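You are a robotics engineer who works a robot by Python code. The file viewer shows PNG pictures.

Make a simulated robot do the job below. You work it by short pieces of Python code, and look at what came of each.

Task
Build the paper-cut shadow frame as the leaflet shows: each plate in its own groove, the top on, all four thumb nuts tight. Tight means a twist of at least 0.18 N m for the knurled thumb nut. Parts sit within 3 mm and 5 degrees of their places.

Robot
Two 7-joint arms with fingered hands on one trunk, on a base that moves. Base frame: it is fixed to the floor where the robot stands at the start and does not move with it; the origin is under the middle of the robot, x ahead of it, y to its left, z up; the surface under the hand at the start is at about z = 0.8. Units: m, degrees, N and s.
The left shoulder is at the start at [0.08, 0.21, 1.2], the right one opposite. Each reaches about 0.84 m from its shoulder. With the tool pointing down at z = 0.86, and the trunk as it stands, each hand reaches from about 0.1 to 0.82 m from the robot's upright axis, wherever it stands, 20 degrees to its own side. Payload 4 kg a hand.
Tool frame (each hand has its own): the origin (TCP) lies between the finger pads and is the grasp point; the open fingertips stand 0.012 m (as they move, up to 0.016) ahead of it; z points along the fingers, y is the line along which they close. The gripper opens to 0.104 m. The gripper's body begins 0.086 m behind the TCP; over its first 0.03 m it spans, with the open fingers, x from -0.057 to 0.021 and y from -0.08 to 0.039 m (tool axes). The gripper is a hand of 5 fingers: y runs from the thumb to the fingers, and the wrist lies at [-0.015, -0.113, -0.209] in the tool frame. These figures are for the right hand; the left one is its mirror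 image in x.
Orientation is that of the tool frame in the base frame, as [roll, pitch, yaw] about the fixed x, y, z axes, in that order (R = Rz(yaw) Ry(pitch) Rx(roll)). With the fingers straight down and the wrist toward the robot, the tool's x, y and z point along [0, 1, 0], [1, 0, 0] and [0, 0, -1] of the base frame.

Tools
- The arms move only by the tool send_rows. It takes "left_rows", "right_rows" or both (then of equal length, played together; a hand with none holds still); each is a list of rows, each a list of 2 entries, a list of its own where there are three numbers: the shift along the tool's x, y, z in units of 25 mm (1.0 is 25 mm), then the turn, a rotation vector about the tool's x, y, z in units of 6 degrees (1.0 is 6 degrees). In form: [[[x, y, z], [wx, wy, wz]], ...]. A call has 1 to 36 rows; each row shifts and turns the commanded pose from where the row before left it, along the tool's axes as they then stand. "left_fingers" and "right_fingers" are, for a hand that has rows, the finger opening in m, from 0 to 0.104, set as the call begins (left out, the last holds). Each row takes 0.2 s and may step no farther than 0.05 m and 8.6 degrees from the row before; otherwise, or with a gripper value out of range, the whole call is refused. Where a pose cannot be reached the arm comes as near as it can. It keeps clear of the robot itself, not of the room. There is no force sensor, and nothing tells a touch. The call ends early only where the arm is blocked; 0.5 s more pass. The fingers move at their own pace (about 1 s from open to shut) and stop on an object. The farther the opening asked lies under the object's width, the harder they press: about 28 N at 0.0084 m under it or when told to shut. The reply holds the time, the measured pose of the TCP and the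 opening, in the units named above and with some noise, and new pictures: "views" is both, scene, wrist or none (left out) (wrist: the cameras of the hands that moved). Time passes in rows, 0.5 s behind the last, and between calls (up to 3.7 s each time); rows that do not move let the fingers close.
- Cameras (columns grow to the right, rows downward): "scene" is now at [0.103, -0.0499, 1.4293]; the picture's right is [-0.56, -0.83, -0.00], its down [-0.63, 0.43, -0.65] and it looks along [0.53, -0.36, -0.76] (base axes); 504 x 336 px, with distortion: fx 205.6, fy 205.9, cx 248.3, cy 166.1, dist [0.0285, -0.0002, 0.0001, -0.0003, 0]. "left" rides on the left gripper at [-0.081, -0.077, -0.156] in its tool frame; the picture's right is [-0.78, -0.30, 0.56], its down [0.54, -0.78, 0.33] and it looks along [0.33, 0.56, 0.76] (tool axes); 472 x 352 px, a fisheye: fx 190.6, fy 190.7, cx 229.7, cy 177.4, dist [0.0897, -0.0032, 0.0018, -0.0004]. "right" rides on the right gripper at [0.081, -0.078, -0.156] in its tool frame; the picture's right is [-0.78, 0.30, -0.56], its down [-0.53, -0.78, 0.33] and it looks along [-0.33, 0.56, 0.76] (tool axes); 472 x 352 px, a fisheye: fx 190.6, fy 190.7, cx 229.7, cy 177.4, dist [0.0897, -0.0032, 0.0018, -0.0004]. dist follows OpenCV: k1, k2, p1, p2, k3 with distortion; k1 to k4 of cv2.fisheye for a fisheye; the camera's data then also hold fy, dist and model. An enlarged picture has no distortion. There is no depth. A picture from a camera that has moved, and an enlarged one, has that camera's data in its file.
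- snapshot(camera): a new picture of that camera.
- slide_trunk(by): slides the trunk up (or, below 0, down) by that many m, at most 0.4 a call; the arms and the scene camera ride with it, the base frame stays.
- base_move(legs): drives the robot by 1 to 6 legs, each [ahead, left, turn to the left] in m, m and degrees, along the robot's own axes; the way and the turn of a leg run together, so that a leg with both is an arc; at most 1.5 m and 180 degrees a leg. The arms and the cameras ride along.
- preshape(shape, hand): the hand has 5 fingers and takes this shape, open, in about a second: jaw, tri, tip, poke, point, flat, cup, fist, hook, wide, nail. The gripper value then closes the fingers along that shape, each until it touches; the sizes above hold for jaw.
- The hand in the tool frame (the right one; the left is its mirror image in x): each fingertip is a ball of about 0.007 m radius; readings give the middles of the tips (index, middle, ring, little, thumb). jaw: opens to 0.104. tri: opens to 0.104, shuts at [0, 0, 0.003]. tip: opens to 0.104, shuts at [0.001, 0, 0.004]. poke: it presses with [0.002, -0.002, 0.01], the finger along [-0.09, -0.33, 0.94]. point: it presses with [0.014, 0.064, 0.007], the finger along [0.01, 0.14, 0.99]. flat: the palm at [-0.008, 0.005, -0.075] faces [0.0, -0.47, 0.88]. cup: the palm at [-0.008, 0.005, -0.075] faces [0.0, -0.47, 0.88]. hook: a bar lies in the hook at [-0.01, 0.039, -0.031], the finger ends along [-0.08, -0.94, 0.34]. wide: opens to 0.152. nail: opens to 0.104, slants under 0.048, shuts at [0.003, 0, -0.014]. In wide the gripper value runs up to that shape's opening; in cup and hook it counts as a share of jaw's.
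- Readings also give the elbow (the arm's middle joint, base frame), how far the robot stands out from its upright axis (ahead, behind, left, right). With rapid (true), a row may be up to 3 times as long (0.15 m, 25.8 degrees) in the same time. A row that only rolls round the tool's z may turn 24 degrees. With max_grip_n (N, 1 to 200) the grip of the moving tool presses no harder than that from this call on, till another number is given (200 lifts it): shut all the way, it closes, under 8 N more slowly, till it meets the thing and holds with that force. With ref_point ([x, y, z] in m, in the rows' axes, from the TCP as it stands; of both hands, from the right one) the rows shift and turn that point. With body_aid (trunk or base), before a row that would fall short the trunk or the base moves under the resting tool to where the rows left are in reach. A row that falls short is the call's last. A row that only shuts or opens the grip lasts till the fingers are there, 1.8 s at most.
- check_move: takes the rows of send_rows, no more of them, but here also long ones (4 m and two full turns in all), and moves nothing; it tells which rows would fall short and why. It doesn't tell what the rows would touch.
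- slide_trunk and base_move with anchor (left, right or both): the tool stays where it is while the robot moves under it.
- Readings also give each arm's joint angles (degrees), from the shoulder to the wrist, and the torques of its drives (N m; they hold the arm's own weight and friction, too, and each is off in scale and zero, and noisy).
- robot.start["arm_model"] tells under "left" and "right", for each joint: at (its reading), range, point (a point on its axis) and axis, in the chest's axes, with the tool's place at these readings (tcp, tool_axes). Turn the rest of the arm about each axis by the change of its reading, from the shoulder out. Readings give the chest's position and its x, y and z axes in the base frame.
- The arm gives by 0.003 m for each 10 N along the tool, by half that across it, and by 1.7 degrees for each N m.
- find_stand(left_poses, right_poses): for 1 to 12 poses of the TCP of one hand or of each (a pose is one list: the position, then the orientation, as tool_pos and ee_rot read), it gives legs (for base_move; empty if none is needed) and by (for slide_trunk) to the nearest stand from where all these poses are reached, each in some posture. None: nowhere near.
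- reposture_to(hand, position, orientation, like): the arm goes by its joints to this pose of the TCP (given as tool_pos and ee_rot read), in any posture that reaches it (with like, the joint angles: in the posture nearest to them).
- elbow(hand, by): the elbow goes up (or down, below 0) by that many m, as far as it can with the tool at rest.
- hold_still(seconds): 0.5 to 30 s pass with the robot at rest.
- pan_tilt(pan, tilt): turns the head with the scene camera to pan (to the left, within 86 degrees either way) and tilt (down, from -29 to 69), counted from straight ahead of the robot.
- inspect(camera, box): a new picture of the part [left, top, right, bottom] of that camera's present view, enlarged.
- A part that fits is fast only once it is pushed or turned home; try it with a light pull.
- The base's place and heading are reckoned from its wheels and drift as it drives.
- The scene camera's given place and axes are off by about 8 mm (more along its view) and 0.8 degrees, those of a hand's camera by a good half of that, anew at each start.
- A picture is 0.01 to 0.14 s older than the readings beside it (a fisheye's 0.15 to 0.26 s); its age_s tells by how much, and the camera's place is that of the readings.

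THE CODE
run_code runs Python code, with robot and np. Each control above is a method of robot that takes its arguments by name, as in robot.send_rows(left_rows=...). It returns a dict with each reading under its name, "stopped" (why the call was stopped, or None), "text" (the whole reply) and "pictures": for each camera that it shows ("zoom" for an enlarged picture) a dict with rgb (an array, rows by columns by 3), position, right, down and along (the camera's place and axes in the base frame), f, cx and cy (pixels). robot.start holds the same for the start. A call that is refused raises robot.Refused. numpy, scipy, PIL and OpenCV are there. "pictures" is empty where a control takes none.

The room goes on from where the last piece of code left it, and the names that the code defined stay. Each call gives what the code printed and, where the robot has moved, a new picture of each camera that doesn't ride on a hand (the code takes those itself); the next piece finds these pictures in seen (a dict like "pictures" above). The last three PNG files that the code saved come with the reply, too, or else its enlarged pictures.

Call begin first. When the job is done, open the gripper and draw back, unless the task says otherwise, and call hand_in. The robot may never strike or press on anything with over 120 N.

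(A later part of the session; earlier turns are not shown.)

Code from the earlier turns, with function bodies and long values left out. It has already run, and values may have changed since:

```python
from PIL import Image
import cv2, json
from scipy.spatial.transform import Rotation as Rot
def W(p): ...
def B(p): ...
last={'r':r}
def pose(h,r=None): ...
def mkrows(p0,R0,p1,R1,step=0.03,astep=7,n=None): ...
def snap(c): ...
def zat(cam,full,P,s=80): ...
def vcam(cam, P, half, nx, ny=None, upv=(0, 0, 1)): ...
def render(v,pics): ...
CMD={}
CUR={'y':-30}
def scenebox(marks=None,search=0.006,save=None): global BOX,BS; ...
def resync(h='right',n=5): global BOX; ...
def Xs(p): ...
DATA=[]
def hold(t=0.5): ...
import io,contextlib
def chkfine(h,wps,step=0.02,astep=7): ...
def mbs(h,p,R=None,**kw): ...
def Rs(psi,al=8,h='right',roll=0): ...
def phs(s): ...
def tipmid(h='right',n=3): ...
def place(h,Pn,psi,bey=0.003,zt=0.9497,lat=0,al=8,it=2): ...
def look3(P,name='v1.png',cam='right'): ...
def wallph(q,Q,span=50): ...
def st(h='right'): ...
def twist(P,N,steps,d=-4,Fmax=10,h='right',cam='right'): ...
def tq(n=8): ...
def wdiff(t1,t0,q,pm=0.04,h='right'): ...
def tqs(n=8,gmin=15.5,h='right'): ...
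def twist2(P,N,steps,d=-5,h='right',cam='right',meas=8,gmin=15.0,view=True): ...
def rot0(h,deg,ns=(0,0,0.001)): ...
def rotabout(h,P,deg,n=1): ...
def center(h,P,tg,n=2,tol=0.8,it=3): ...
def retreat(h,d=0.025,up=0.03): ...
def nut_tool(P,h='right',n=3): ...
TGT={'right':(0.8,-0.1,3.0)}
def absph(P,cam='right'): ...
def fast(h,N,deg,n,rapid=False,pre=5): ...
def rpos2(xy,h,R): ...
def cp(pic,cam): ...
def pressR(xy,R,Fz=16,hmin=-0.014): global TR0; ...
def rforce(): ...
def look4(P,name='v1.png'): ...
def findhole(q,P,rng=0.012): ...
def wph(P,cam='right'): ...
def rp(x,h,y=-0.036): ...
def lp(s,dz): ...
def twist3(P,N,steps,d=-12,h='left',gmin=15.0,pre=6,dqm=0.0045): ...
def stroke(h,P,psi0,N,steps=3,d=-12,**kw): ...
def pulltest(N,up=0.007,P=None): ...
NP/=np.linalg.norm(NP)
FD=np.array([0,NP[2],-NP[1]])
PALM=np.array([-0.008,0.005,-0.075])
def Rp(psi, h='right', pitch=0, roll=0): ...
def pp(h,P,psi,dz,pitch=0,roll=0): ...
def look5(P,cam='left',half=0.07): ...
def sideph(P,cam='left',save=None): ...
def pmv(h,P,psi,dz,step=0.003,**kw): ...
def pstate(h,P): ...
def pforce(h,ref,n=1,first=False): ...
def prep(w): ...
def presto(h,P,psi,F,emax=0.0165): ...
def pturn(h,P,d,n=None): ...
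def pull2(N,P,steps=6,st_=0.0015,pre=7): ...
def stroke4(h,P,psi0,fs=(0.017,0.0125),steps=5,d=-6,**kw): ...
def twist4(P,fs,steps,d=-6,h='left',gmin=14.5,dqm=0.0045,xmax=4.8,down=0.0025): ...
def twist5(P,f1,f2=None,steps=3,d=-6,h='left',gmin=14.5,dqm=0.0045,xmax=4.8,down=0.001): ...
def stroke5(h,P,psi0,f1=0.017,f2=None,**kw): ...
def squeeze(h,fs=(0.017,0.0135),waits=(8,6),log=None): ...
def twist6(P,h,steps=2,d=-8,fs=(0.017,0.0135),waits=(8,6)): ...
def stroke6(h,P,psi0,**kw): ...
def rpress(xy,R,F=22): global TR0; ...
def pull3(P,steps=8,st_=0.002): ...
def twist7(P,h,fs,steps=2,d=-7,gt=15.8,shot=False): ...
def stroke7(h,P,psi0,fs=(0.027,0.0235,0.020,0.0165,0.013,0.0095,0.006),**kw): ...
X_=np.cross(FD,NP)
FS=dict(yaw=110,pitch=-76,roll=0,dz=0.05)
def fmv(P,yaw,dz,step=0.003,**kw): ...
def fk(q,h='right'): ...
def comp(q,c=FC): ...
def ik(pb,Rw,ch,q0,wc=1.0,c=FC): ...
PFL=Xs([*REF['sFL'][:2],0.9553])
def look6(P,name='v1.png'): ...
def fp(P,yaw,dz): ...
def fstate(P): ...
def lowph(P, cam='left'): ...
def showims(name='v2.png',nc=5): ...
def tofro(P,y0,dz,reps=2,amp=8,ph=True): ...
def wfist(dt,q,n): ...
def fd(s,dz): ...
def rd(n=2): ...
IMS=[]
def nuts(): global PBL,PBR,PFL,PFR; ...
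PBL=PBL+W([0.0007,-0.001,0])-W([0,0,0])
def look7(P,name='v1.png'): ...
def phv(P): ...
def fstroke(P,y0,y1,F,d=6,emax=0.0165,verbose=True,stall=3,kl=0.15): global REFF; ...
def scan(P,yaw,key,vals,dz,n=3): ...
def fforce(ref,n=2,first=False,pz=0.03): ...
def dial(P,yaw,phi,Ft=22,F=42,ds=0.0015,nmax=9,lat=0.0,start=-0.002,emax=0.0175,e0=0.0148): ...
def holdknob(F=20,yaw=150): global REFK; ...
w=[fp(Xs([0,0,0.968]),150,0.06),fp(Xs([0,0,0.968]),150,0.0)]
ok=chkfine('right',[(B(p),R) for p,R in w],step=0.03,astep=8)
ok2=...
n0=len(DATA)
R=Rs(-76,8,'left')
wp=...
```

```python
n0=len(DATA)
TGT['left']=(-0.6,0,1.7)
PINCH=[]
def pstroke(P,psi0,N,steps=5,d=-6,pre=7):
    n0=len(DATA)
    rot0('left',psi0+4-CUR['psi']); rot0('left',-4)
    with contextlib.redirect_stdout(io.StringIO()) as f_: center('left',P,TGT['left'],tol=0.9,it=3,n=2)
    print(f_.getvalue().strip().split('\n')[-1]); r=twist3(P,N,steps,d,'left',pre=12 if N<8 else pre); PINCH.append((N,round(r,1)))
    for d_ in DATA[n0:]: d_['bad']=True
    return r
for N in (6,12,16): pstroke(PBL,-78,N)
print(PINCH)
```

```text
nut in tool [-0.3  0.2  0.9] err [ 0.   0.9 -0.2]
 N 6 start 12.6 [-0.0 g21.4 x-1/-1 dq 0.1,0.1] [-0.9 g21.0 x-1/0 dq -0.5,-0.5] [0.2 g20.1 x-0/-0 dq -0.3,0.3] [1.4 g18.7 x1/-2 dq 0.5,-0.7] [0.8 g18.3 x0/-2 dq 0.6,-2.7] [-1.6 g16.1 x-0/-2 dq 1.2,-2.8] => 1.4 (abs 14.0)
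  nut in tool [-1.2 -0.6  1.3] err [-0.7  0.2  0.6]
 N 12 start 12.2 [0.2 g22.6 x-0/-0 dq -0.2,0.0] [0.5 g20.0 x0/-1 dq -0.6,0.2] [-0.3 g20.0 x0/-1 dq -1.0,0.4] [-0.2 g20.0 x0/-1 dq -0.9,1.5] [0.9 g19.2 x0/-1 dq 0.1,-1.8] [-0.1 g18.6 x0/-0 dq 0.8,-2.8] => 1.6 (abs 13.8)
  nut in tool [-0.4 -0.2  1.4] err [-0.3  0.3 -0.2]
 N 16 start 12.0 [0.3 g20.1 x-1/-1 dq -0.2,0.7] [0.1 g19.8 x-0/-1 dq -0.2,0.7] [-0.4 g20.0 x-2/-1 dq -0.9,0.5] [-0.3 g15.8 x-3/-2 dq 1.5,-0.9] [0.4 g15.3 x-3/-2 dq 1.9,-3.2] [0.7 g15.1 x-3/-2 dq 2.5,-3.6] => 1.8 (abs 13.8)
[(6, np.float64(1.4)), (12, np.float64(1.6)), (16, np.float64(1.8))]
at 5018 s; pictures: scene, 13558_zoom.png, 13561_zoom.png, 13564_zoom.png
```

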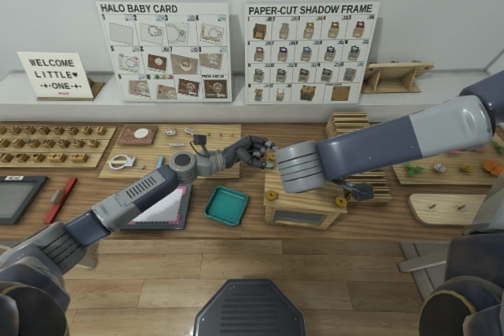

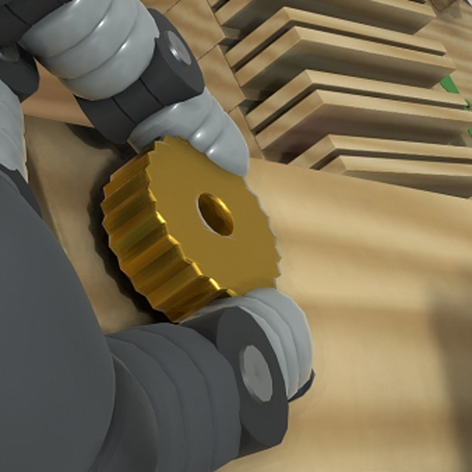

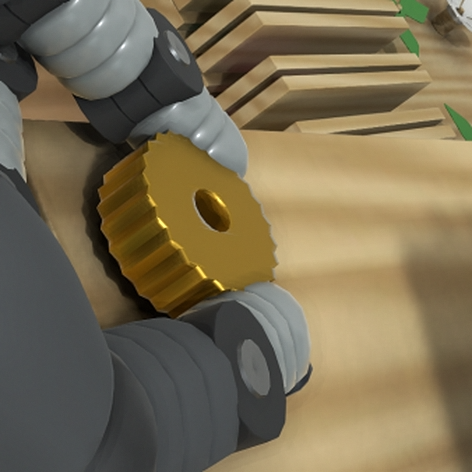

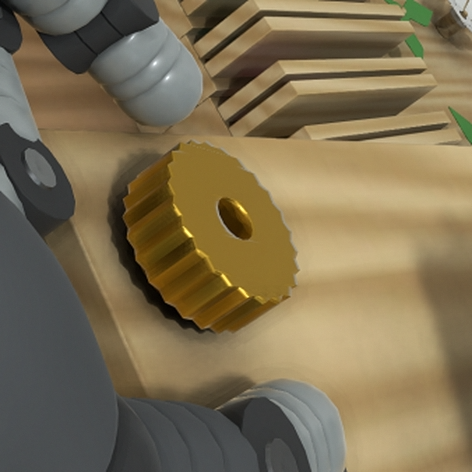

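```python
n0=len(DATA)
rot0('left',-78-CUR['psi']); retreat('left',0.05,0.01)
Rl=Rs(-80,8,'left')
if chkfine('left',[([0.59,-0.02,0.96],Rl),([0.585,-0.005,0.925],Rl)]):
    mbs('left',[0.59,-0.02,0.96],Rl,step=0.02); mbs('left',[0.585,-0.005,0.925],Rl,step=0.02); resync('left',2)
K=FS['P']; fmv(K,150,0.026,0.004); fmv(K,150,0.08,0.015); resync('right',2)
away=W([0.62,-0.36,0]); fmv(away,140,0.10,0.02)
print(scenebox(['sBL','sFL','sFR','sBR'],0.008)); nuts()
for yaw in (150,140,130,120):
    w=[fp(PFL,yaw,0.08),fp(PFL,yaw,-0.012),fp(PFL+W([0.012,-0.012,0])-W([0,0,0]),yaw,-0.012)]; print(yaw,end=' '); chkfine('right',[(B(p),R) for p,R in w],step=0.025,astep=8)
for d in DATA[n0:]: d['bad']=True
```

```text
8 every row is in reach
 resync [-0.2  0.6  1.1] [0.03 0.15 0.11]
 resync [-1.4 -2.7  1.1] [-0.2  -0.4  -0.05]
(array([ 551.8, -246.1,  953.6]), np.float64(-6.52), 4)
nuts [[501.6, -158.0], [620.6, -171.6], [482.9, -320.7], [602.0, -334.3]]
150 15 every row is in reach
140 15 every row is in reach
130 15 every row is in reach
120 15 every row is in reach
at 5031 s; pictures: scene, 13581_zoom.png, 13582_zoom.png, 13583_zoom.png
```

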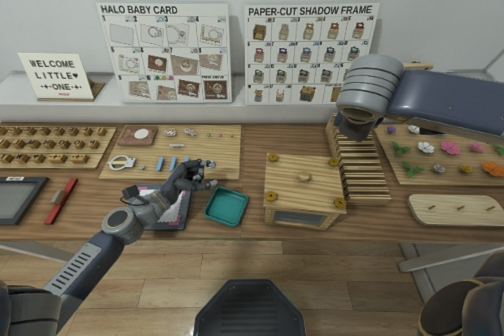

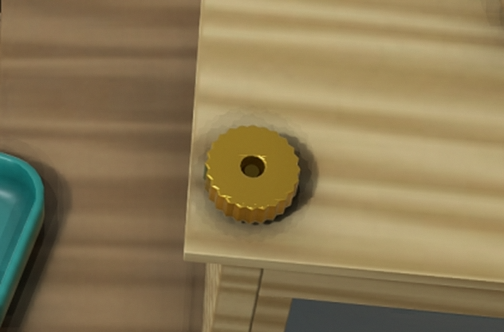

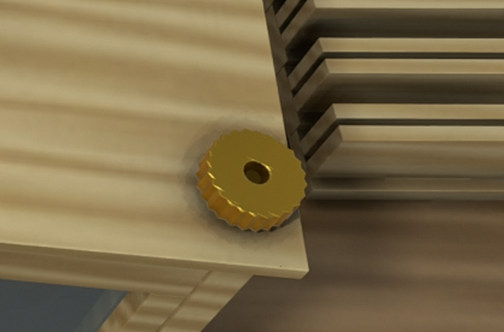

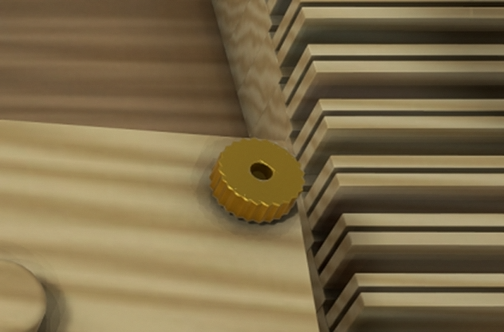

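```python
n0=len(DATA)
def approach(P,yaw):
    fmv(FS['P'],FS['yaw'],max(FS['dz'],0.075),0.015); fmv(P,yaw,0.08,0.02); FS['P']=P; resync('right',3)
    with contextlib.redirect_stdout(io.StringIO()): ph,amp,a0,Q,q_,s0=wph(P,'right')
    print('wrist offset',np.round(B(Q-P)*1000,1),round(s0,2))
    return P+0.5*(Q-P) if s0>0.45 and np.linalg.norm(Q-P)<0.007 else P
FS['P']=away; FS.update(pitch=-79,roll=4)
PF=approach(PFL,125)
def uv(a): return W([np.cos(np.radians(a)),np.sin(np.radians(a)),0])-W([0,0,0])
fmv(PF-uv(215)*0.012,125,0.03,0.015); fmv(PF-uv(215)*0.012,125,0.009,0.005); print(fstate(PF),lowph(PF)); look7(PF)
for d in DATA[n0:]: d['bad']=True
```

```text
resync [ 1.1  3.7 -0. ] [ 0.1  -0.49  0.3 ]
wrist offset [-0.7 -1.6  0. ] 0.61
[10.3  5.9  6.7] 3.7(0.039) x32.2 r12.5 y20.7
at 5040 s; pictures: scene, v1.png
```

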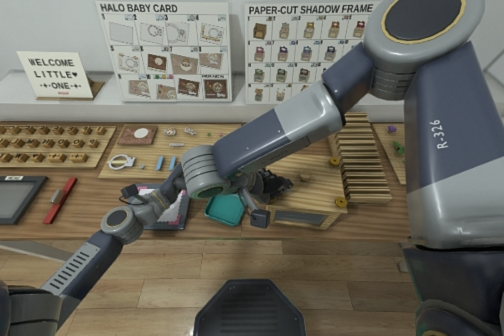

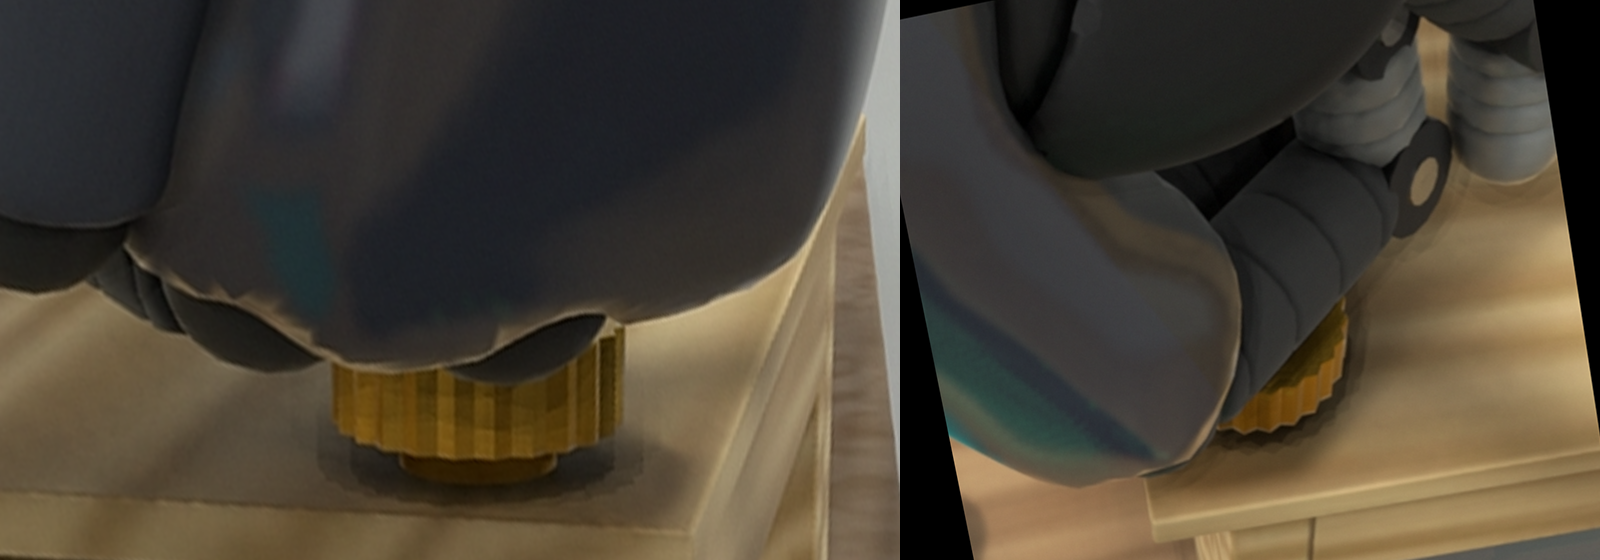

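```python
dial(PF,125,305,Ft=23,F=40,ds=0.002,nmax=9,lat=-0.0115,start=-0.002,emax=0.0185,e0=0.013); showims()
```

```text
press dz-11.9 e11.8 F [  0.9   4.2 -43.7] Mz 0.04 load [-13.2  -0.6] j7 0.25 [0.2 0.9 3.7] 2.0(0.039) x29.3 r12.5 y22.2
  s2.0 Ft -1.8 Fz -45.2 moved 0.6 z2.8 nut -1.6 e11.6 2.2(0.035) x29.6 r12.5 y21.8
  s4.0 Ft 1.5 Fz -46.9 moved 0.8 z3.0 nut -1.6 e11.6 2.2(0.036) x29.5 r12.5 y21.9
  s6.0 Ft 3.2 Fz -45.5 moved 1.0 z3.1 nut -1.5 e12.3 2.3(0.038) x29.2 r12.4 y21.8
  s8.0 Ft 8.0 Fz -44.5 moved 1.2 z4.1 nut -1.6 e13.7 2.2(0.037) x29.2 r12.4 y21.9
  s10.0 Ft 10.4 Fz -43.7 moved 1.2 z4.0 nut -1.9 e14.5 1.9(0.038) x28.5 r12.4 y22.1
  s12.0 Ft 13.7 Fz -43.9 moved 1.3 z4.0 nut -2.2 e15.2 1.6(0.042) x28.6 r12.5 y21.4
  s14.0 Ft 16.7 Fz -42.6 moved 0.7 z4.0 nut -2.7 e16.9 1.1(0.041) x28.5 r12.5 y21.3
  s16.0 Ft 15.3 Fz -40.6 moved 4.5 z4.2 nut -5.2 e15.8 13.6(0.042) x28.4 r12.5 y21.6
  s18.0 Ft 17.5 Fz -40.7 moved 4.1 z4.2 nut -5.5 e17.2 13.3(0.038) x28.1 r12.5 y21.4
Ftmax 17.5 nut -3.2 (phase 3.8->0.6) 0.6(0.043) x31.4 r12.7 y20.6
at 5057 s; pictures: scene, v2.png
```

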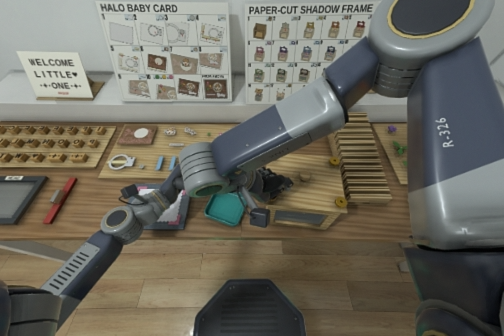

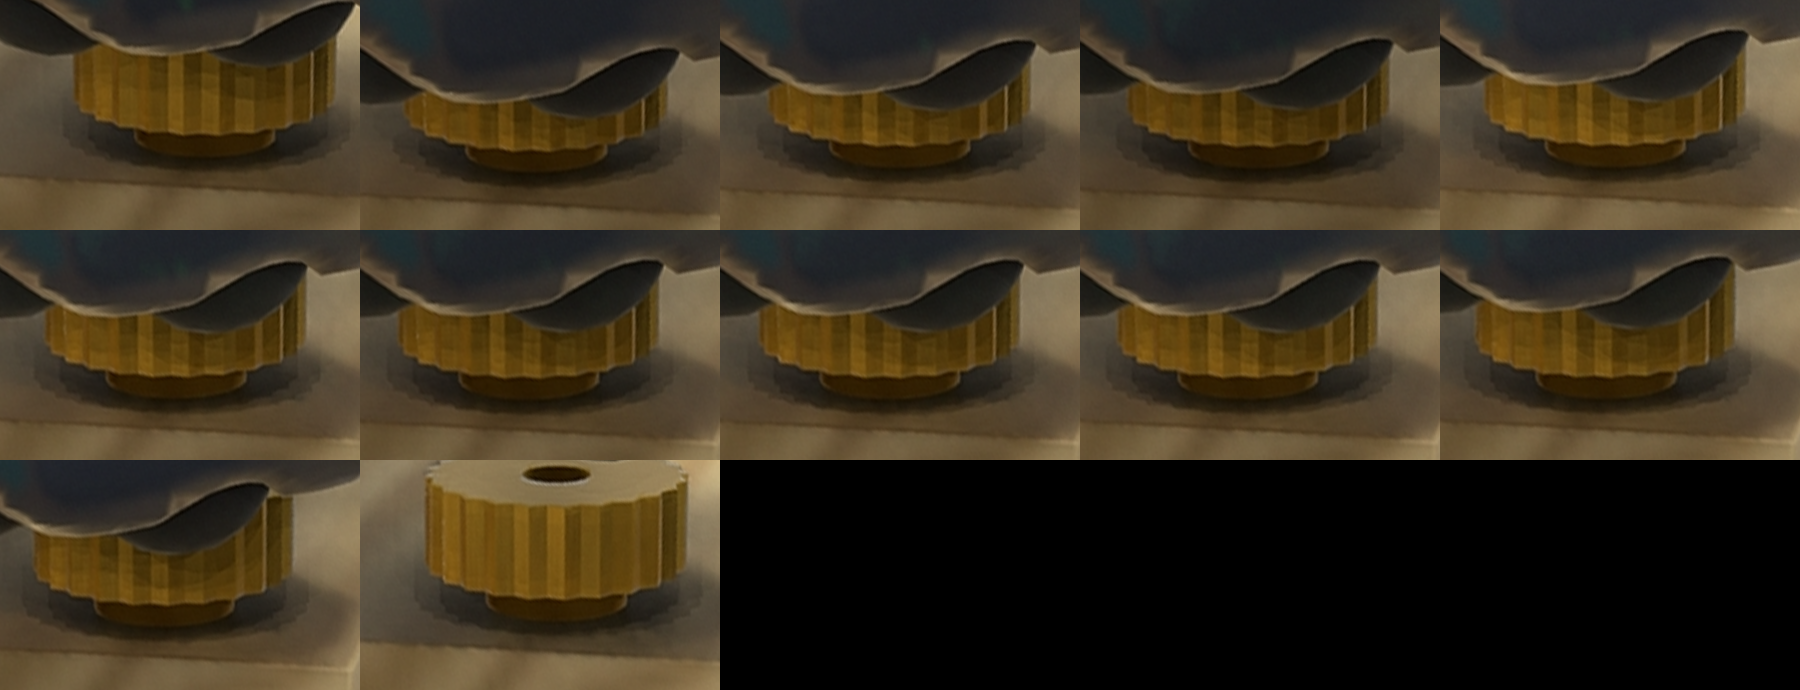

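```python
n0=len(DATA)
def park():
    fmv(FS['P'],FS['yaw'],0.08,0.015); fmv(away,140,0.10,0.025); FS['P']=away
park(); print(scenebox(['sBL','sFL','sFR','sBR'],0.008)); nuts()
for yaw in (150,160,170):
    w=[fp(PFL,yaw,0.08),fp(PFL,yaw,-0.012),fp(PFL+uv(265)*0.018,yaw,-0.012)]; print(yaw,end=' '); chkfine('right',[(B(p),R) for p,R in w],step=0.025,astep=8)
for d in DATA[n0:]: d['bad']=True
```

```text
(array([ 551.9, -245.9,  953.7]), np.float64(-6.58), 4)
nuts [[501.8, -157.7], [620.8, -171.5], [482.9, -320.4], [602.0, -334.1]]
150 15 every row is in reach
160 15 every row is in reach
170 15 every row is in reach
at 5062 s; pictures: scene, 13660_zoom.png, 13661_zoom.png, 13662_zoom.png
```

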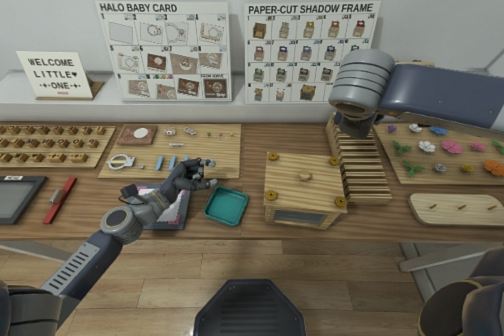

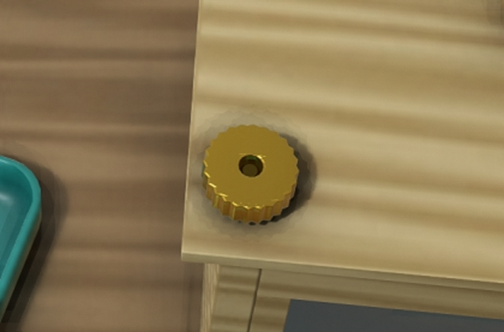

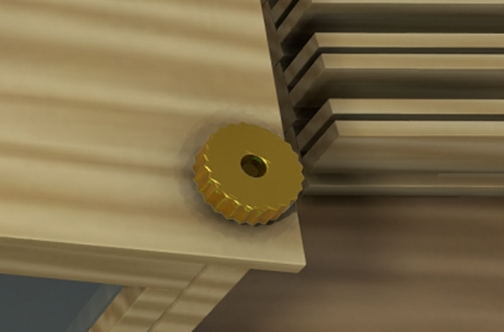

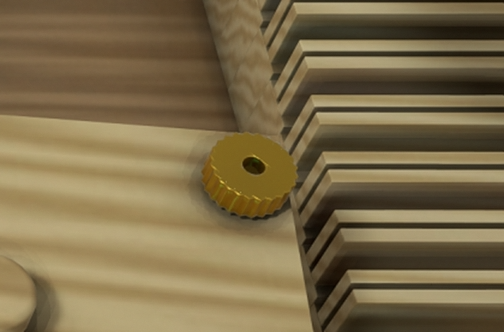

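```python
def dial(P,yaw,phi,Ft=24,F=46,lat=0.0,along=0.0,start=-0.002,emax=0.019,e0=0.0135,nmax=16,slipmax=0.006):
    n0=len(DATA); IMS.clear(); lines=[]
    dv=uv(phi); dd_=B(dv); P0=P+uv(yaw+90)*lat+uv(yaw)*along+dv*start
    fmv(P0-dv*0.004,yaw,0.014,0.01); fmv(P0,yaw,0.009,0.003)
    o=[];T=[]
    for i in range(4): r=hold(); p,R=pose('right'); o.append(p-CMD['right'][0]); T.append(r['right_joint torques'])
    ref=np.array(T); CMD['right']=(CMD['right'][0]+np.mean(o,0),CMD['right'][1]); fmv(P0,yaw,0.009,0.004)
    ab,s=phv(P); a_start=ab; tot=0; dz=-0.001; Fs=[0]; s_=0; mvd=0
    try:
        for i in range(7):
            fmv(P0,yaw,dz,0.003); s,x=fforce(ref,first=True); e=np.linalg.norm(pose('right')[0]-CMD['right'][0])
            if -x[2]>F-1.5 or e>e0-0.0008: break
            dz-=min((F+x[2])*0.00028,0.005,(e0-e)*0.9)
        s,x=fforce(ref,2); a,sp=phv(P); tot+=(a-ab+7.5)%15-7.5; ab=a; t0=tot; m0=fstate(P0)@dd_; lines.append('  press dz%.1f e%.1f %s Ft0 %.1f %s %s'%(dz*1000,e*1000,s,x[:3]@dd_,fstate(P0),sp)); f=0
        for i in range(nmax):
            s_+=0.003 if f<9 else 0.0012; fmv(P0+dv*s_,yaw,dz,0.003); s,x=fforce(ref,first=True,pz=0.3); e=np.linalg.norm(pose('right')[0]-CMD['right'][0])
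            a,sp=phv(P); dd=(a-ab+10)%15-10; tot+=dd; ab=a; f=x[:3]@dd_; Fs.append(f); mvd=fstate(P0)@dd_-m0
            lines.append('  s%.1f Ft %.1f Fz %.1f moved %.1f nut %.1f e%.1f %s'%(s_*1000,f,x[2],mvd,tot-t0,e*1000,sp.split(' ',1)[1]))
            if f>Ft or e>emax or mvd>slipmax*1000: break
    finally:
        m=max(fstate(P0)@dd_/1000,0); fmv(P0+dv*(m+0.3*(s_-m)),yaw,dz*0.6,0.004) if not last['r']['stopped'] else None
        fmv(P0+dv*m,yaw,0.006,0.005); fmv(P0,yaw,0.014,0.005)
        for d_ in DATA[n0:]: d_['bad']=True
        print('\n'.join(lines))
    a,sp=phv(P); tot+=(a-ab+7.5)%15-7.5
    print('Ft last %.1f nut %.1f (phase %.1f->%.1f) %s'%(np.mean(Fs[-3:]),tot,a_start,a,sp)); return tot
FS.update(pitch=-74,roll=0)
PF=approach(PFL,165)
dial(PF,165,262,lat=-0.001); IMS[:]=IMS[:2]+IMS[-8:]; showims()
```

```text
resync [-0.2  0.8  0.8] [-0.25 -0.31 -0.03]
wrist offset [0.1 0.1 0. ] 0.61
  press dz-10.8 e9.9 F [ -3.7   3.8 -48.4] Mz -0.00 load [-8.1  6.4] j7 0.46 Ft0 -3.3 [0.4 1.4 2.5] 0.1(0.041) x30.5 r12.6 y20.8
  s3.0 Ft 0.6 Fz -49.1 moved 0.3 nut -0.1 e12.0 x30.4 r12.6 y20.9
  s6.0 Ft 4.2 Fz -50.1 moved -0.0 nut -0.5 e13.5 x30.8 r12.5 y20.6
  s9.0 Ft 12.4 Fz -48.0 moved 2.6 nut -0.6 e12.3 x31.0 r12.5 y20.4
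  s10.2 Ft 12.0 Fz -48.5 moved 3.0 nut -0.7 e12.9 x31.0 r12.5 y20.4
  s11.4 Ft 18.0 Fz -46.3 moved 3.0 nut -0.8 e13.4 x31.0 r12.5 y20.3
  s12.6 Ft 17.8 Fz -48.0 moved 2.3 nut -1.3 e16.7 x31.1 r12.5 y20.3
  s13.8 Ft 18.9 Fz -47.7 moved 2.4 nut -1.3 e17.3 x31.3 r12.5 y20.2
  s15.0 Ft 24.1 Fz -45.3 moved 2.1 nut -1.7 e18.2 x31.5 r12.4 y20.1
Ft last 20.3 nut -1.8 (phase 0.4->13.6) 13.6(0.042) x32.2 r12.5 y20.6
at 5085 s; pictures: scene, v2.png
```

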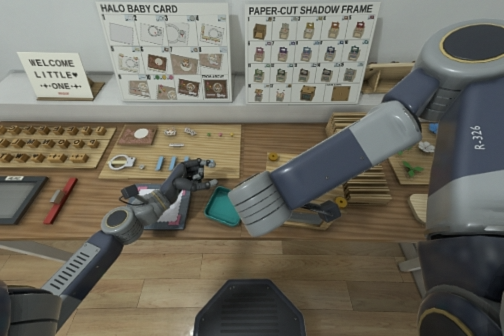

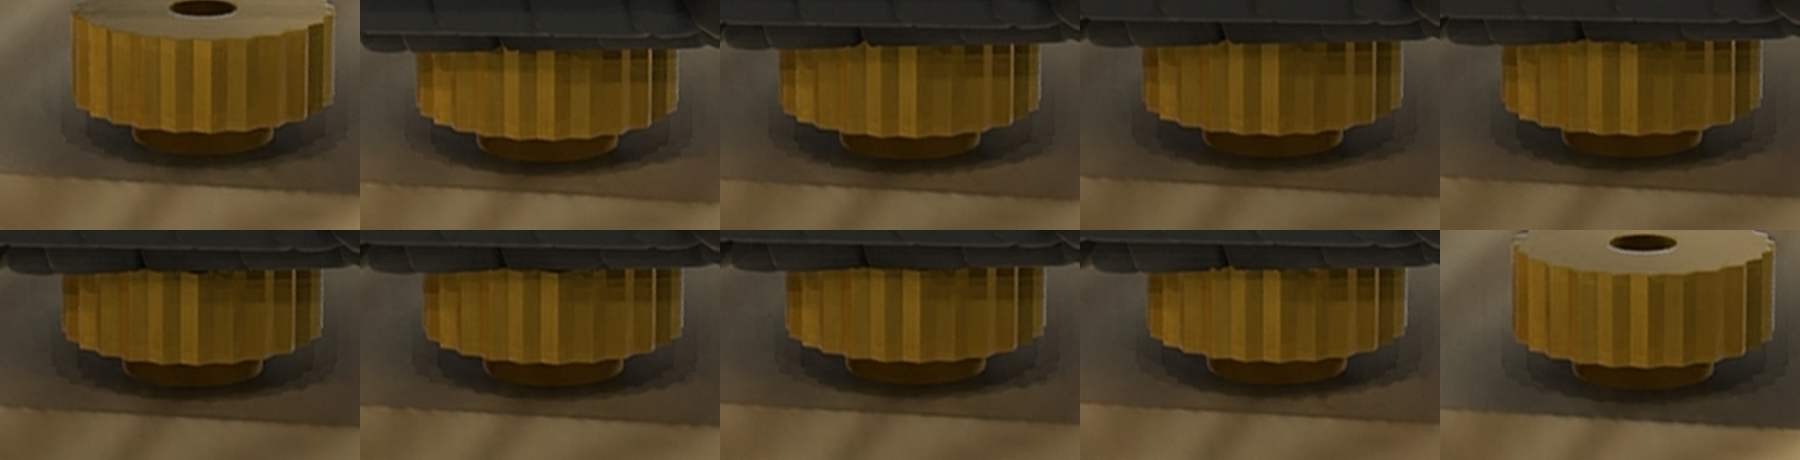

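```python
def mtip(): return np.round(np.array([(np.array(f)-PALM)@np.c_[X_,FD,NP] for f in last['r']['right_fingertips'][:2]])*1000,1).tolist()
_ff=fforce
def fforce(*a,**k):
    r=_ff(*a,**k); TIPLOG.append((round(r[1][2]),mtip()[1])); return r
TIPLOG=[]; print(mtip())
FS.update(pitch=-69,roll=1)
dial(PF,165,262,lat=-0.001,along=-0.006,F=50,e0=0.012); IMS[:]=IMS[:2]+IMS[-8:]; showims(); print(TIPLOG[::2])
```

```text
[[14.6, -1.3, 19.4], [-1.0, -1.9, 21.3]]
  press dz-12.1 e12.1 F [ -2.6   3.9 -49. ] Mz 0.02 load [-11.6  -1.7] j7 0.19 Ft0 -3.5 [-0.6  1.8  2.2] 13.7(0.037) x30.3 r12.5 y21.0
  s3.0 Ft -0.1 Fz -48.4 moved -0.3 nut 0.0 e13.1 x30.6 r12.5 y20.8
  s6.0 Ft 4.3 Fz -44.9 moved 1.9 nut 0.1 e13.8 x31.3 r12.5 y20.4
  s9.0 Ft 11.4 Fz -45.9 moved 1.5 nut -0.1 e15.5 x31.5 r12.5 y20.4
  s10.2 Ft 13.4 Fz -45.6 moved 1.5 nut -0.3 e16.0 x31.3 r12.5 y20.3
  s11.4 Ft 13.1 Fz -45.0 moved 1.9 nut -0.6 e17.4 x31.3 r12.5 y20.4
  s12.6 Ft 16.8 Fz -43.7 moved 2.1 nut -0.7 e18.1 x31.1 r12.5 y20.4
  s13.8 Ft 18.5 Fz -46.4 moved 1.3 nut -1.1 e19.0 x31.6 r12.4 y20.1
Ft last 16.1 nut -0.3 (phase 13.7->13.4) 13.4(0.033) x32.7 r12.5 y20.7
[(-12, [-0.9, -3.8, 18.8]), (-40, [-2.2, -6.1, 19.0]), (-49, [-0.2, -3.8, 20.3]), (-45, [-2.6, -2.6, 21.2]), (-46, [-0.6, -1.9, 21.5]), (-44, [-0.6, -1.9, 21.5])]
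at 5100 s; pictures: scene, v2.png
```

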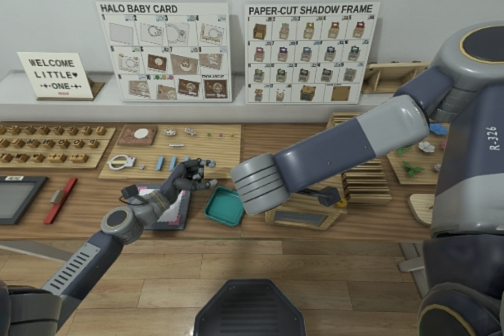

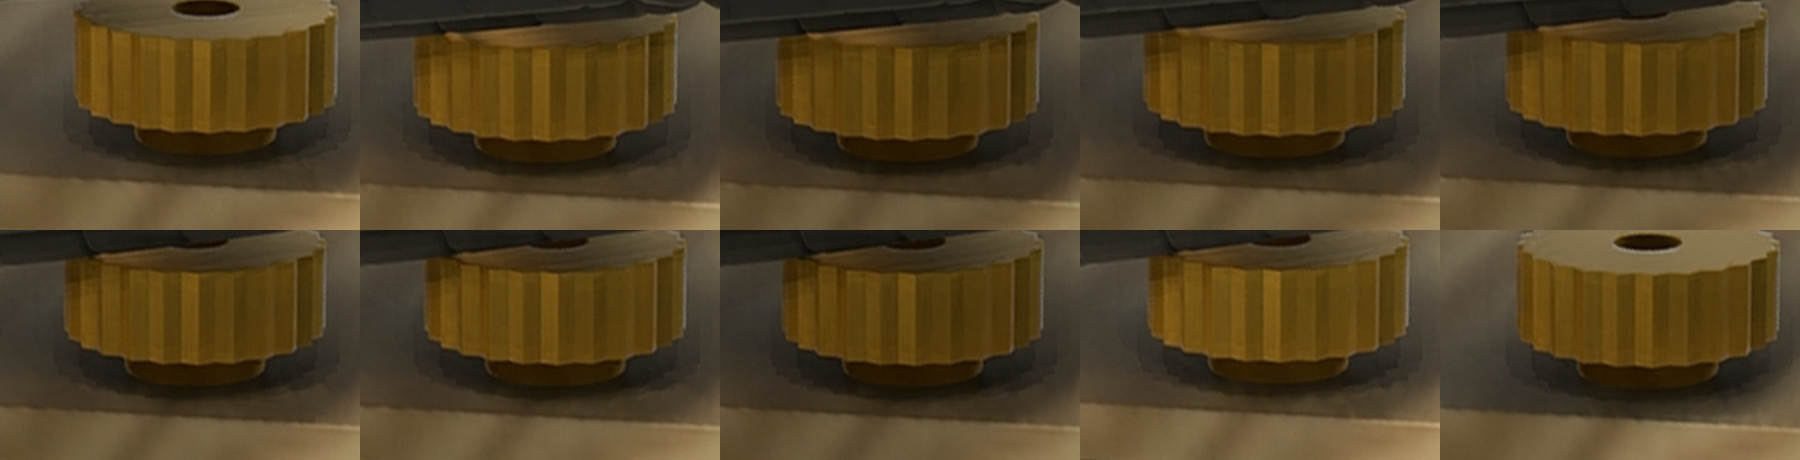

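```python
n0=len(DATA)
fforce=_ff
def dial(P,yaw,phi,Ft=24,F=46,lat=0.0,along=0.0,start=-0.002,emax=0.019,e0=0.0135,nmax=16,slipmax=0.006,fine=9,sg=1,nutmax=99,dz0=-0.001):
    n0=len(DATA); IMS.clear(); lines=[]
    dv=uv(phi); dd_=B(dv); P0=P+uv(yaw+90)*lat+uv(yaw)*along+dv*start
    fmv(P0-dv*0.004,yaw,0.014,0.01); fmv(P0,yaw,0.009,0.003)
    o=[];T=[]
    for i in range(4): r=hold(); p,R=pose('right'); o.append(p-CMD['right'][0]); T.append(r['right_joint torques'])
    ref=np.array(T); CMD['right']=(CMD['right'][0]+np.mean(o,0),CMD['right'][1]); fmv(P0,yaw,0.009,0.004)
    ab,s=phv(P); a_start=ab; tot=0; dz=dz0; Fs=[0]; s_=0; mvd=0
    try:
        for i in range(7):
            fmv(P0,yaw,dz,0.003); s,x=fforce(ref,first=True); e=np.linalg.norm(pose('right')[0]-CMD['right'][0])
            if -x[2]>F-1.5 or e>e0-0.0008: break
            dz-=min((F+x[2])*0.00024,0.005,(e0-e)*0.9)
        s,x=fforce(ref,2); a,sp=phv(P); tot+=(a-ab+7.5)%15-7.5; ab=a; t0=tot; m0=fstate(P0)@dd_; lines.append('  press dz%.1f e%.1f %s Ft0 %.1f %s %s\n  '%(dz*1000,e*1000,s,x[:3]@dd_,fstate(P0),sp)); f=x[:3]@dd_
        for i in range(nmax):
            s_+=0.003 if f<fine else 0.0012; fmv(P0+dv*s_,yaw,dz,0.003); s,x=fforce(ref,first=True,pz=0.3); e=np.linalg.norm(pose('right')[0]-CMD['right'][0])
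            a,sp=phv(P); lo=10 if sg>0 else 5; dd=(a-ab+lo)%15-lo; tot+=dd; ab=a; f=x[:3]@dd_; Fs.append(f); mvd=fstate(P0)@dd_-m0
            lines.append('[s%.1f Ft%.1f Fz%.0f m%.1f nut %.1f e%.0f]'%(s_*1000,f,-x[2],mvd,tot-t0,e*1000))
            if f>Ft or e>emax or mvd>slipmax*1000 or abs(tot-t0)>nutmax: break
    finally:
        m=max(fstate(P0)@dd_/1000,0); fmv(P0+dv*(m+0.3*(s_-m)),yaw,min(dz,0.0025+(dz-0.0025)*0.6),0.004) if not last['r']['stopped'] else None
        fmv(P0+dv*m,yaw,0.006,0.005); fmv(P0,yaw,0.014,0.005)
        for d_ in DATA[n0:]: d_['bad']=True
        print(' '.join(lines))
    a,sp=phv(P); tot+=(a-ab+7.5)%15-7.5
    print('=> Ft last %.1f nut %.1f (phase %.1f->%.1f) %s'%(np.mean(Fs[-3:]),tot,a_start,a,sp)); return tot
fmv(PF,165,0.08,0.015); FS.update(pitch=-88,roll=1)
w=[fp(PBL,128,0.08),fp(PBL,128,-0.012),fp(PBL+uv(215)*0.018,128,-0.012)]
if chkfine('right',[(B(p),R) for p,R in w],step=0.025,astep=8):
    FS['dz']=0.08; fmv(PBL,128,0.08,0.02); FS['P']=PBL
    PB=approach(PBL,128)
    dial(PB,128,218,F=42,e0=0.012,along=0.004,sg=-1,nutmax=14); IMS[:]=IMS[:2]+IMS[-8:]; showims()
for d in DATA[n0:]: d['bad']=True
```

```text
11 every row is in reach
 resync [-0.4  1.5  1.1] [-0.05 -0.22  0.  ]
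wrist offset [-0.1 -1.7  0. ] 0.66
  press dz-9.4 e12.5 F [  0.1   2.6 -41.9] Mz 0.02 load [ 2.3 -1.3] j7 0.24 Ft0 -1.7 [0.3 1.3 5.7] 8.1(0.006) x21.3 r4.2 y22.5
   [s3.0 Ft0.7 Fz43 m1.2 nut -4.1 e12] [s6.0 Ft9.6 Fz41 m0.5 nut 2.0 e13] [s7.2 Ft10.5 Fz41 m0.6 nut 11.3 e13] [s8.4 Ft14.0 Fz40 m0.8 nut 15.0 e13]
=> Ft last 11.4 nut 16.5 (phase 10.3->11.8) 11.8(0.040) x31.3 r12.5 y21.1
at 5120 s; pictures: scene, v2.png
```

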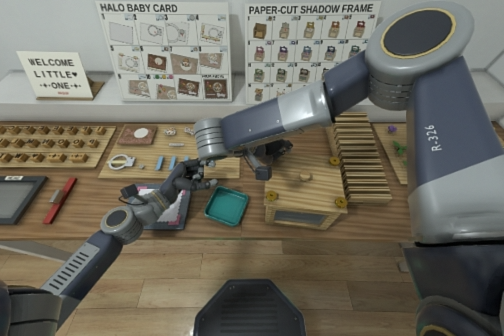

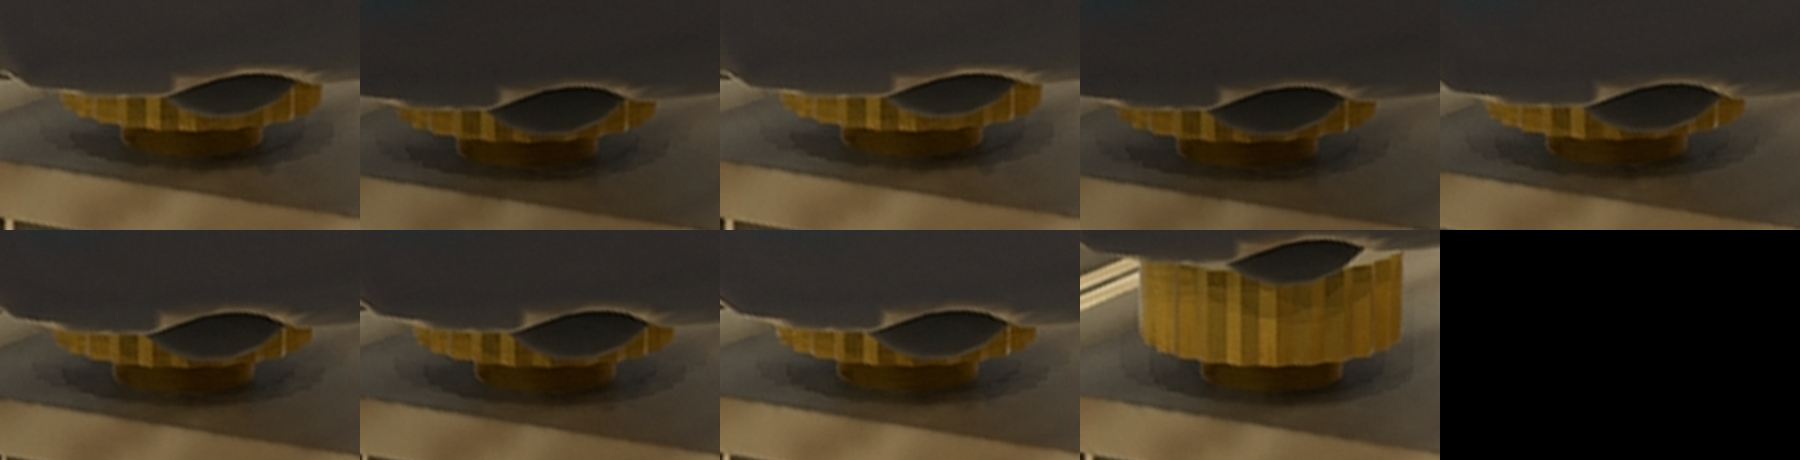

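```python
n0=len(DATA)
w=[fp(PB,165,0.02),fp(PB,165,-0.012),fp(PB+uv(255)*0.018,165,-0.012)]
if chkfine('right',[(B(p),R) for p,R in w],step=0.025,astep=8):
    fmv(PB,165,0.02,0.01); resync('right',3)
    dial(PB,165,255,F=44,e0=0.0115,along=0.004,sg=-1,nutmax=12); IMS[:]=IMS[:2]+IMS[-8:]; showims()
for d in DATA[n0:]: d['bad']=True
```

```text
8 every row is in reach
 resync [-0.1  0.1 -0.9] [-0.16 -0.04  0.17]
  press dz-7.6 e12.4 F [  1.5   3.7 -35.5] Mz 0.00 load [ 1.5 -1. ] j7 0.25 Ft0 -3.9 [-0.2 -2.9  4.3] 11.5(0.043) x28.8 r12.4 y21.6
   [s3.0 Ft-2.5 Fz36 m-0.3 nut 0.1 e10] [s6.0 Ft2.8 Fz34 m0.6 nut 0.3 e12] [s9.0 Ft10.5 Fz32 m-0.3 nut 0.6 e12] [s10.2 Ft10.1 Fz35 m-0.4 nut 0.7 e12] [s11.4 Ft13.2 Fz34 m-0.4 nut 0.9 e12] [s12.6 Ft10.1 Fz31 m4.0 nut 2.6 e11] [s13.8 Ft11.0 Fz32 m4.4 nut 2.6 e11] [s15.0 Ft13.9 Fz31 m4.2 nut 2.7 e12] [s16.2 Ft8.5 Fz34 m8.3 nut 4.4 e11]
=> Ft last 11.2 nut 3.4 (phase 11.9->0.3) 0.3(0.034) x31.9 r12.4 y20.9
at 5138 s; pictures: scene, v2.png
```

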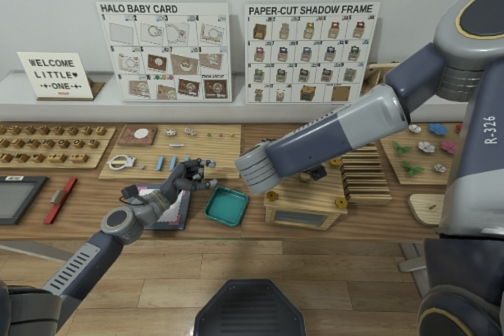

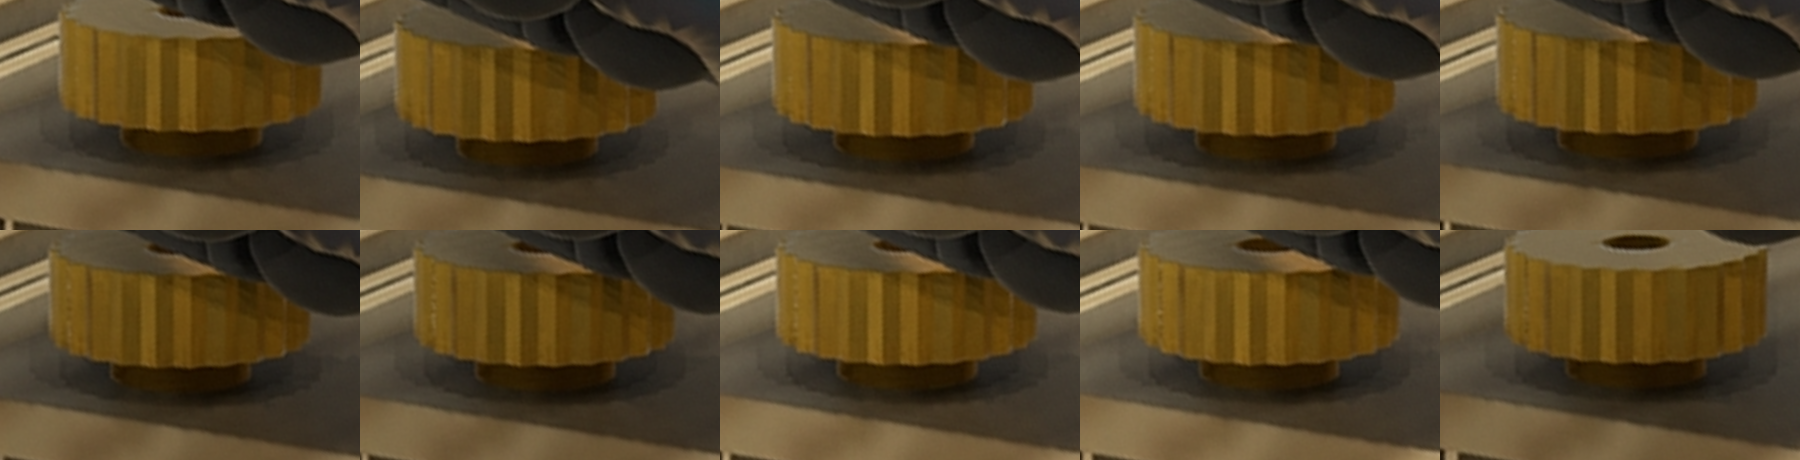

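```python
n0=len(DATA)
FS.update(pitch=-70,roll=1); fmv(PB,165,0.02,0.01); resync('right',2)
dial(PB,165,255,F=50,e0=0.0135,along=-0.005,sg=1,fine=4,nmax=20,slipmax=0.0075); IMS[:]=IMS[:2]+IMS[-8:]; showims()
for d in DATA[n0:]: d['bad']=True
```

```text
resync [ 1.7 -1.6 -0. ] [-0.25 -0.31  0.01]
  press dz-13.4 e13.3 F [ -1.4   1.7 -40.9] Mz 0.04 load [-16.5  -0.9] j7 0.13 Ft0 -1.3 [ 0.1 -1.   2.9] 13.5(0.024) x29.7 r12.3 y21.4
   [s3.0 Ft5.0 Fz42 m-0.1 nut 0.2 e16] [s4.2 Ft4.0 Fz43 m0.2 nut 0.3 e16] [s5.4 Ft5.3 Fz44 m0.0 nut 0.3 e16] [s6.6 Ft9.3 Fz40 m-0.2 nut 0.3 e17] [s7.8 Ft8.3 Fz42 m0.6 nut 0.3 e16] [s9.0 Ft11.7 Fz41 m0.8 nut 0.5 e17] [s10.2 Ft13.0 Fz41 m0.7 nut 0.1 e17] [s11.4 Ft14.2 Fz41 m0.8 nut -0.1 e18] [s12.6 Ft17.1 Fz42 m0.5 nut 0.0 e18] [s13.8 Ft18.4 Fz40 m0.8 nut -0.3 e19] [s15.0 Ft21.7 Fz40 m0.2 nut -1.0 e19]
=> Ft last 19.1 nut -1.9 (phase 14.3->12.4) 12.4(0.025) x31.7 r12.4 y21.1
at 5155 s; pictures: scene, v2.png
```

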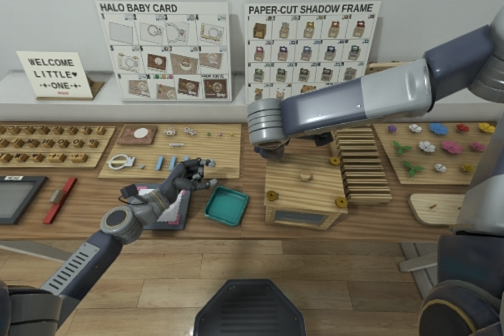

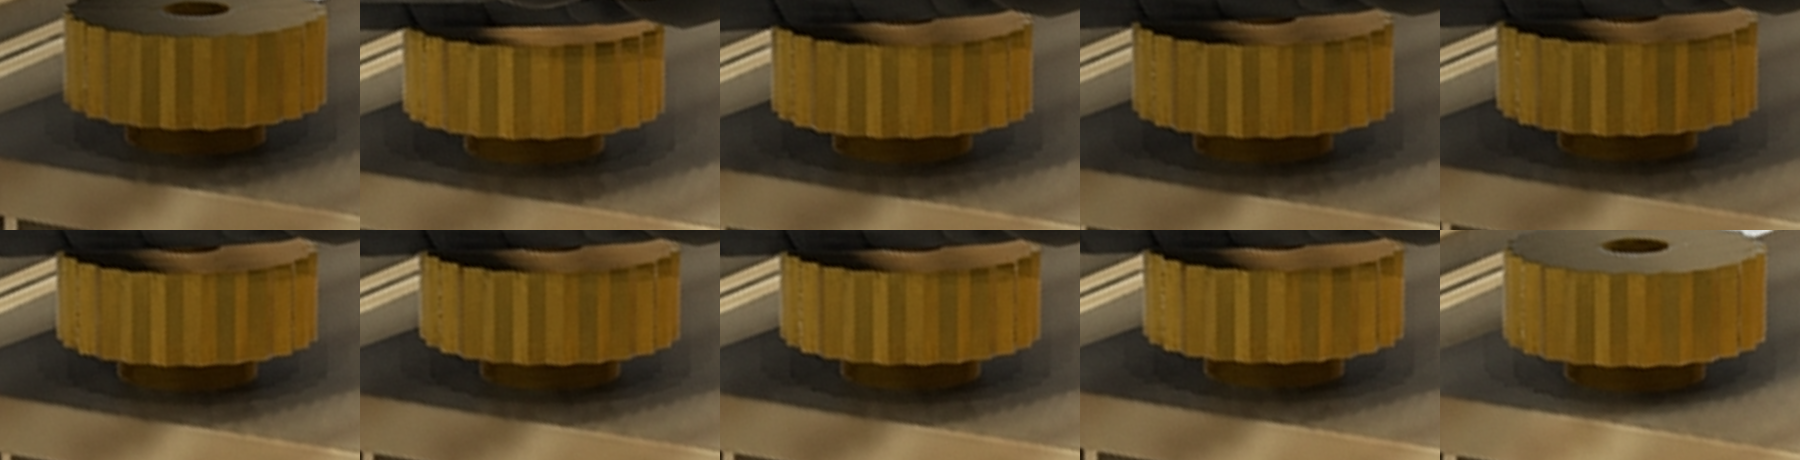

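```python
n0=len(DATA)
from scipy.ndimage import gaussian_filter1d
def collar(P,n=3,keep=None):
    out=[]
    for k in range(n):
        full=cp(snap('left'),'left'); q=cp(zat('left',full,P-[0,0,0.008],56),'left'); v=vcam(full['position'],P-[0,0,0.009],0.02,800,480,(0,0,1)); im=render(v,[q]); f=im.astype(float)
        m=((f[...,2]<0.27*f[...,0])&(f[...,0]>40)); yb=np.where(m.sum(1)>60)[0].max(); xs=np.where(m[yb-25])[0]; xc=int(xs.mean())
        c=slice(xc-66,xc+66); pr=gaussian_filter1d((f[:,c,0]-f[:,c,2]).mean(1),1.5); g=np.gradient(pr)
        def sub(i,gg): w=np.clip(gg[i-9:i+10],0,None)**2; return (w*np.arange(i-9,i+10)).sum()/w.sum()
        i2=yb-14+np.argmin(g[yb-14:yb+14]); y2=sub(i2,-g)
        pl=gaussian_filter1d(f[:,c,1].mean(1),1.5); gl=np.gradient(pl); i1=i2-75+np.argmin(gl[i2-75:i2-35]); y1=sub(i1,-gl)
        out.append((y2-y1)/20)
    if keep is not None:
        im=np.ascontiguousarray(im); [cv2.line(im,(c.start,int(round(y))),(c.stop,int(round(y))),(255,0,0),1) for y in (y1,y2)]; keep.append(im[60:420,100:700])
    return np.round(np.mean(out),3),np.round(np.std(out),3),round(float(B(full['position'])[2]),4),round(y2,1)
ims=[]; P0=PB+uv(165)*-0.005
fmv(P0,165,0.008,0.004); REFF,q=tqs(2,-99)
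for dz in (0.005,-0.004,-0.012,0.005,-0.012,0.005):
    fmv(P0,165,dz,0.003); s,x=fforce(REFF,1); print(dz,round(x[2],1),collar(PB,3,ims))
fmv(P0,165,0.014,0.005)
Image.fromarray(np.vstack([np.hstack(ims[:3]),np.hstack(ims[3:])])).save('v1.png')
for d in DATA[n0:]: d['bad']=True
```

```text
0.005 0.5 (np.float64(2.419), np.float64(0.005), 1.0295, np.float64(309.2))
-0.004 -15.7 (np.float64(2.396), np.float64(0.017), 1.0295, np.float64(312.6))
-0.012 -37.0 (np.float64(2.398), np.float64(0.004), 1.0295, np.float64(321.7))
0.005 -4.4 (np.float64(2.402), np.float64(0.011), 1.0295, np.float64(314.9))
-0.012 -37.6 (np.float64(2.381), np.float64(0.004), 1.0295, np.float64(327.9))
0.005 -4.0 (np.float64(2.394), np.float64(0.015), 1.0295, np.float64(314.5))
at 5169 s; pictures: scene, v1.png
```

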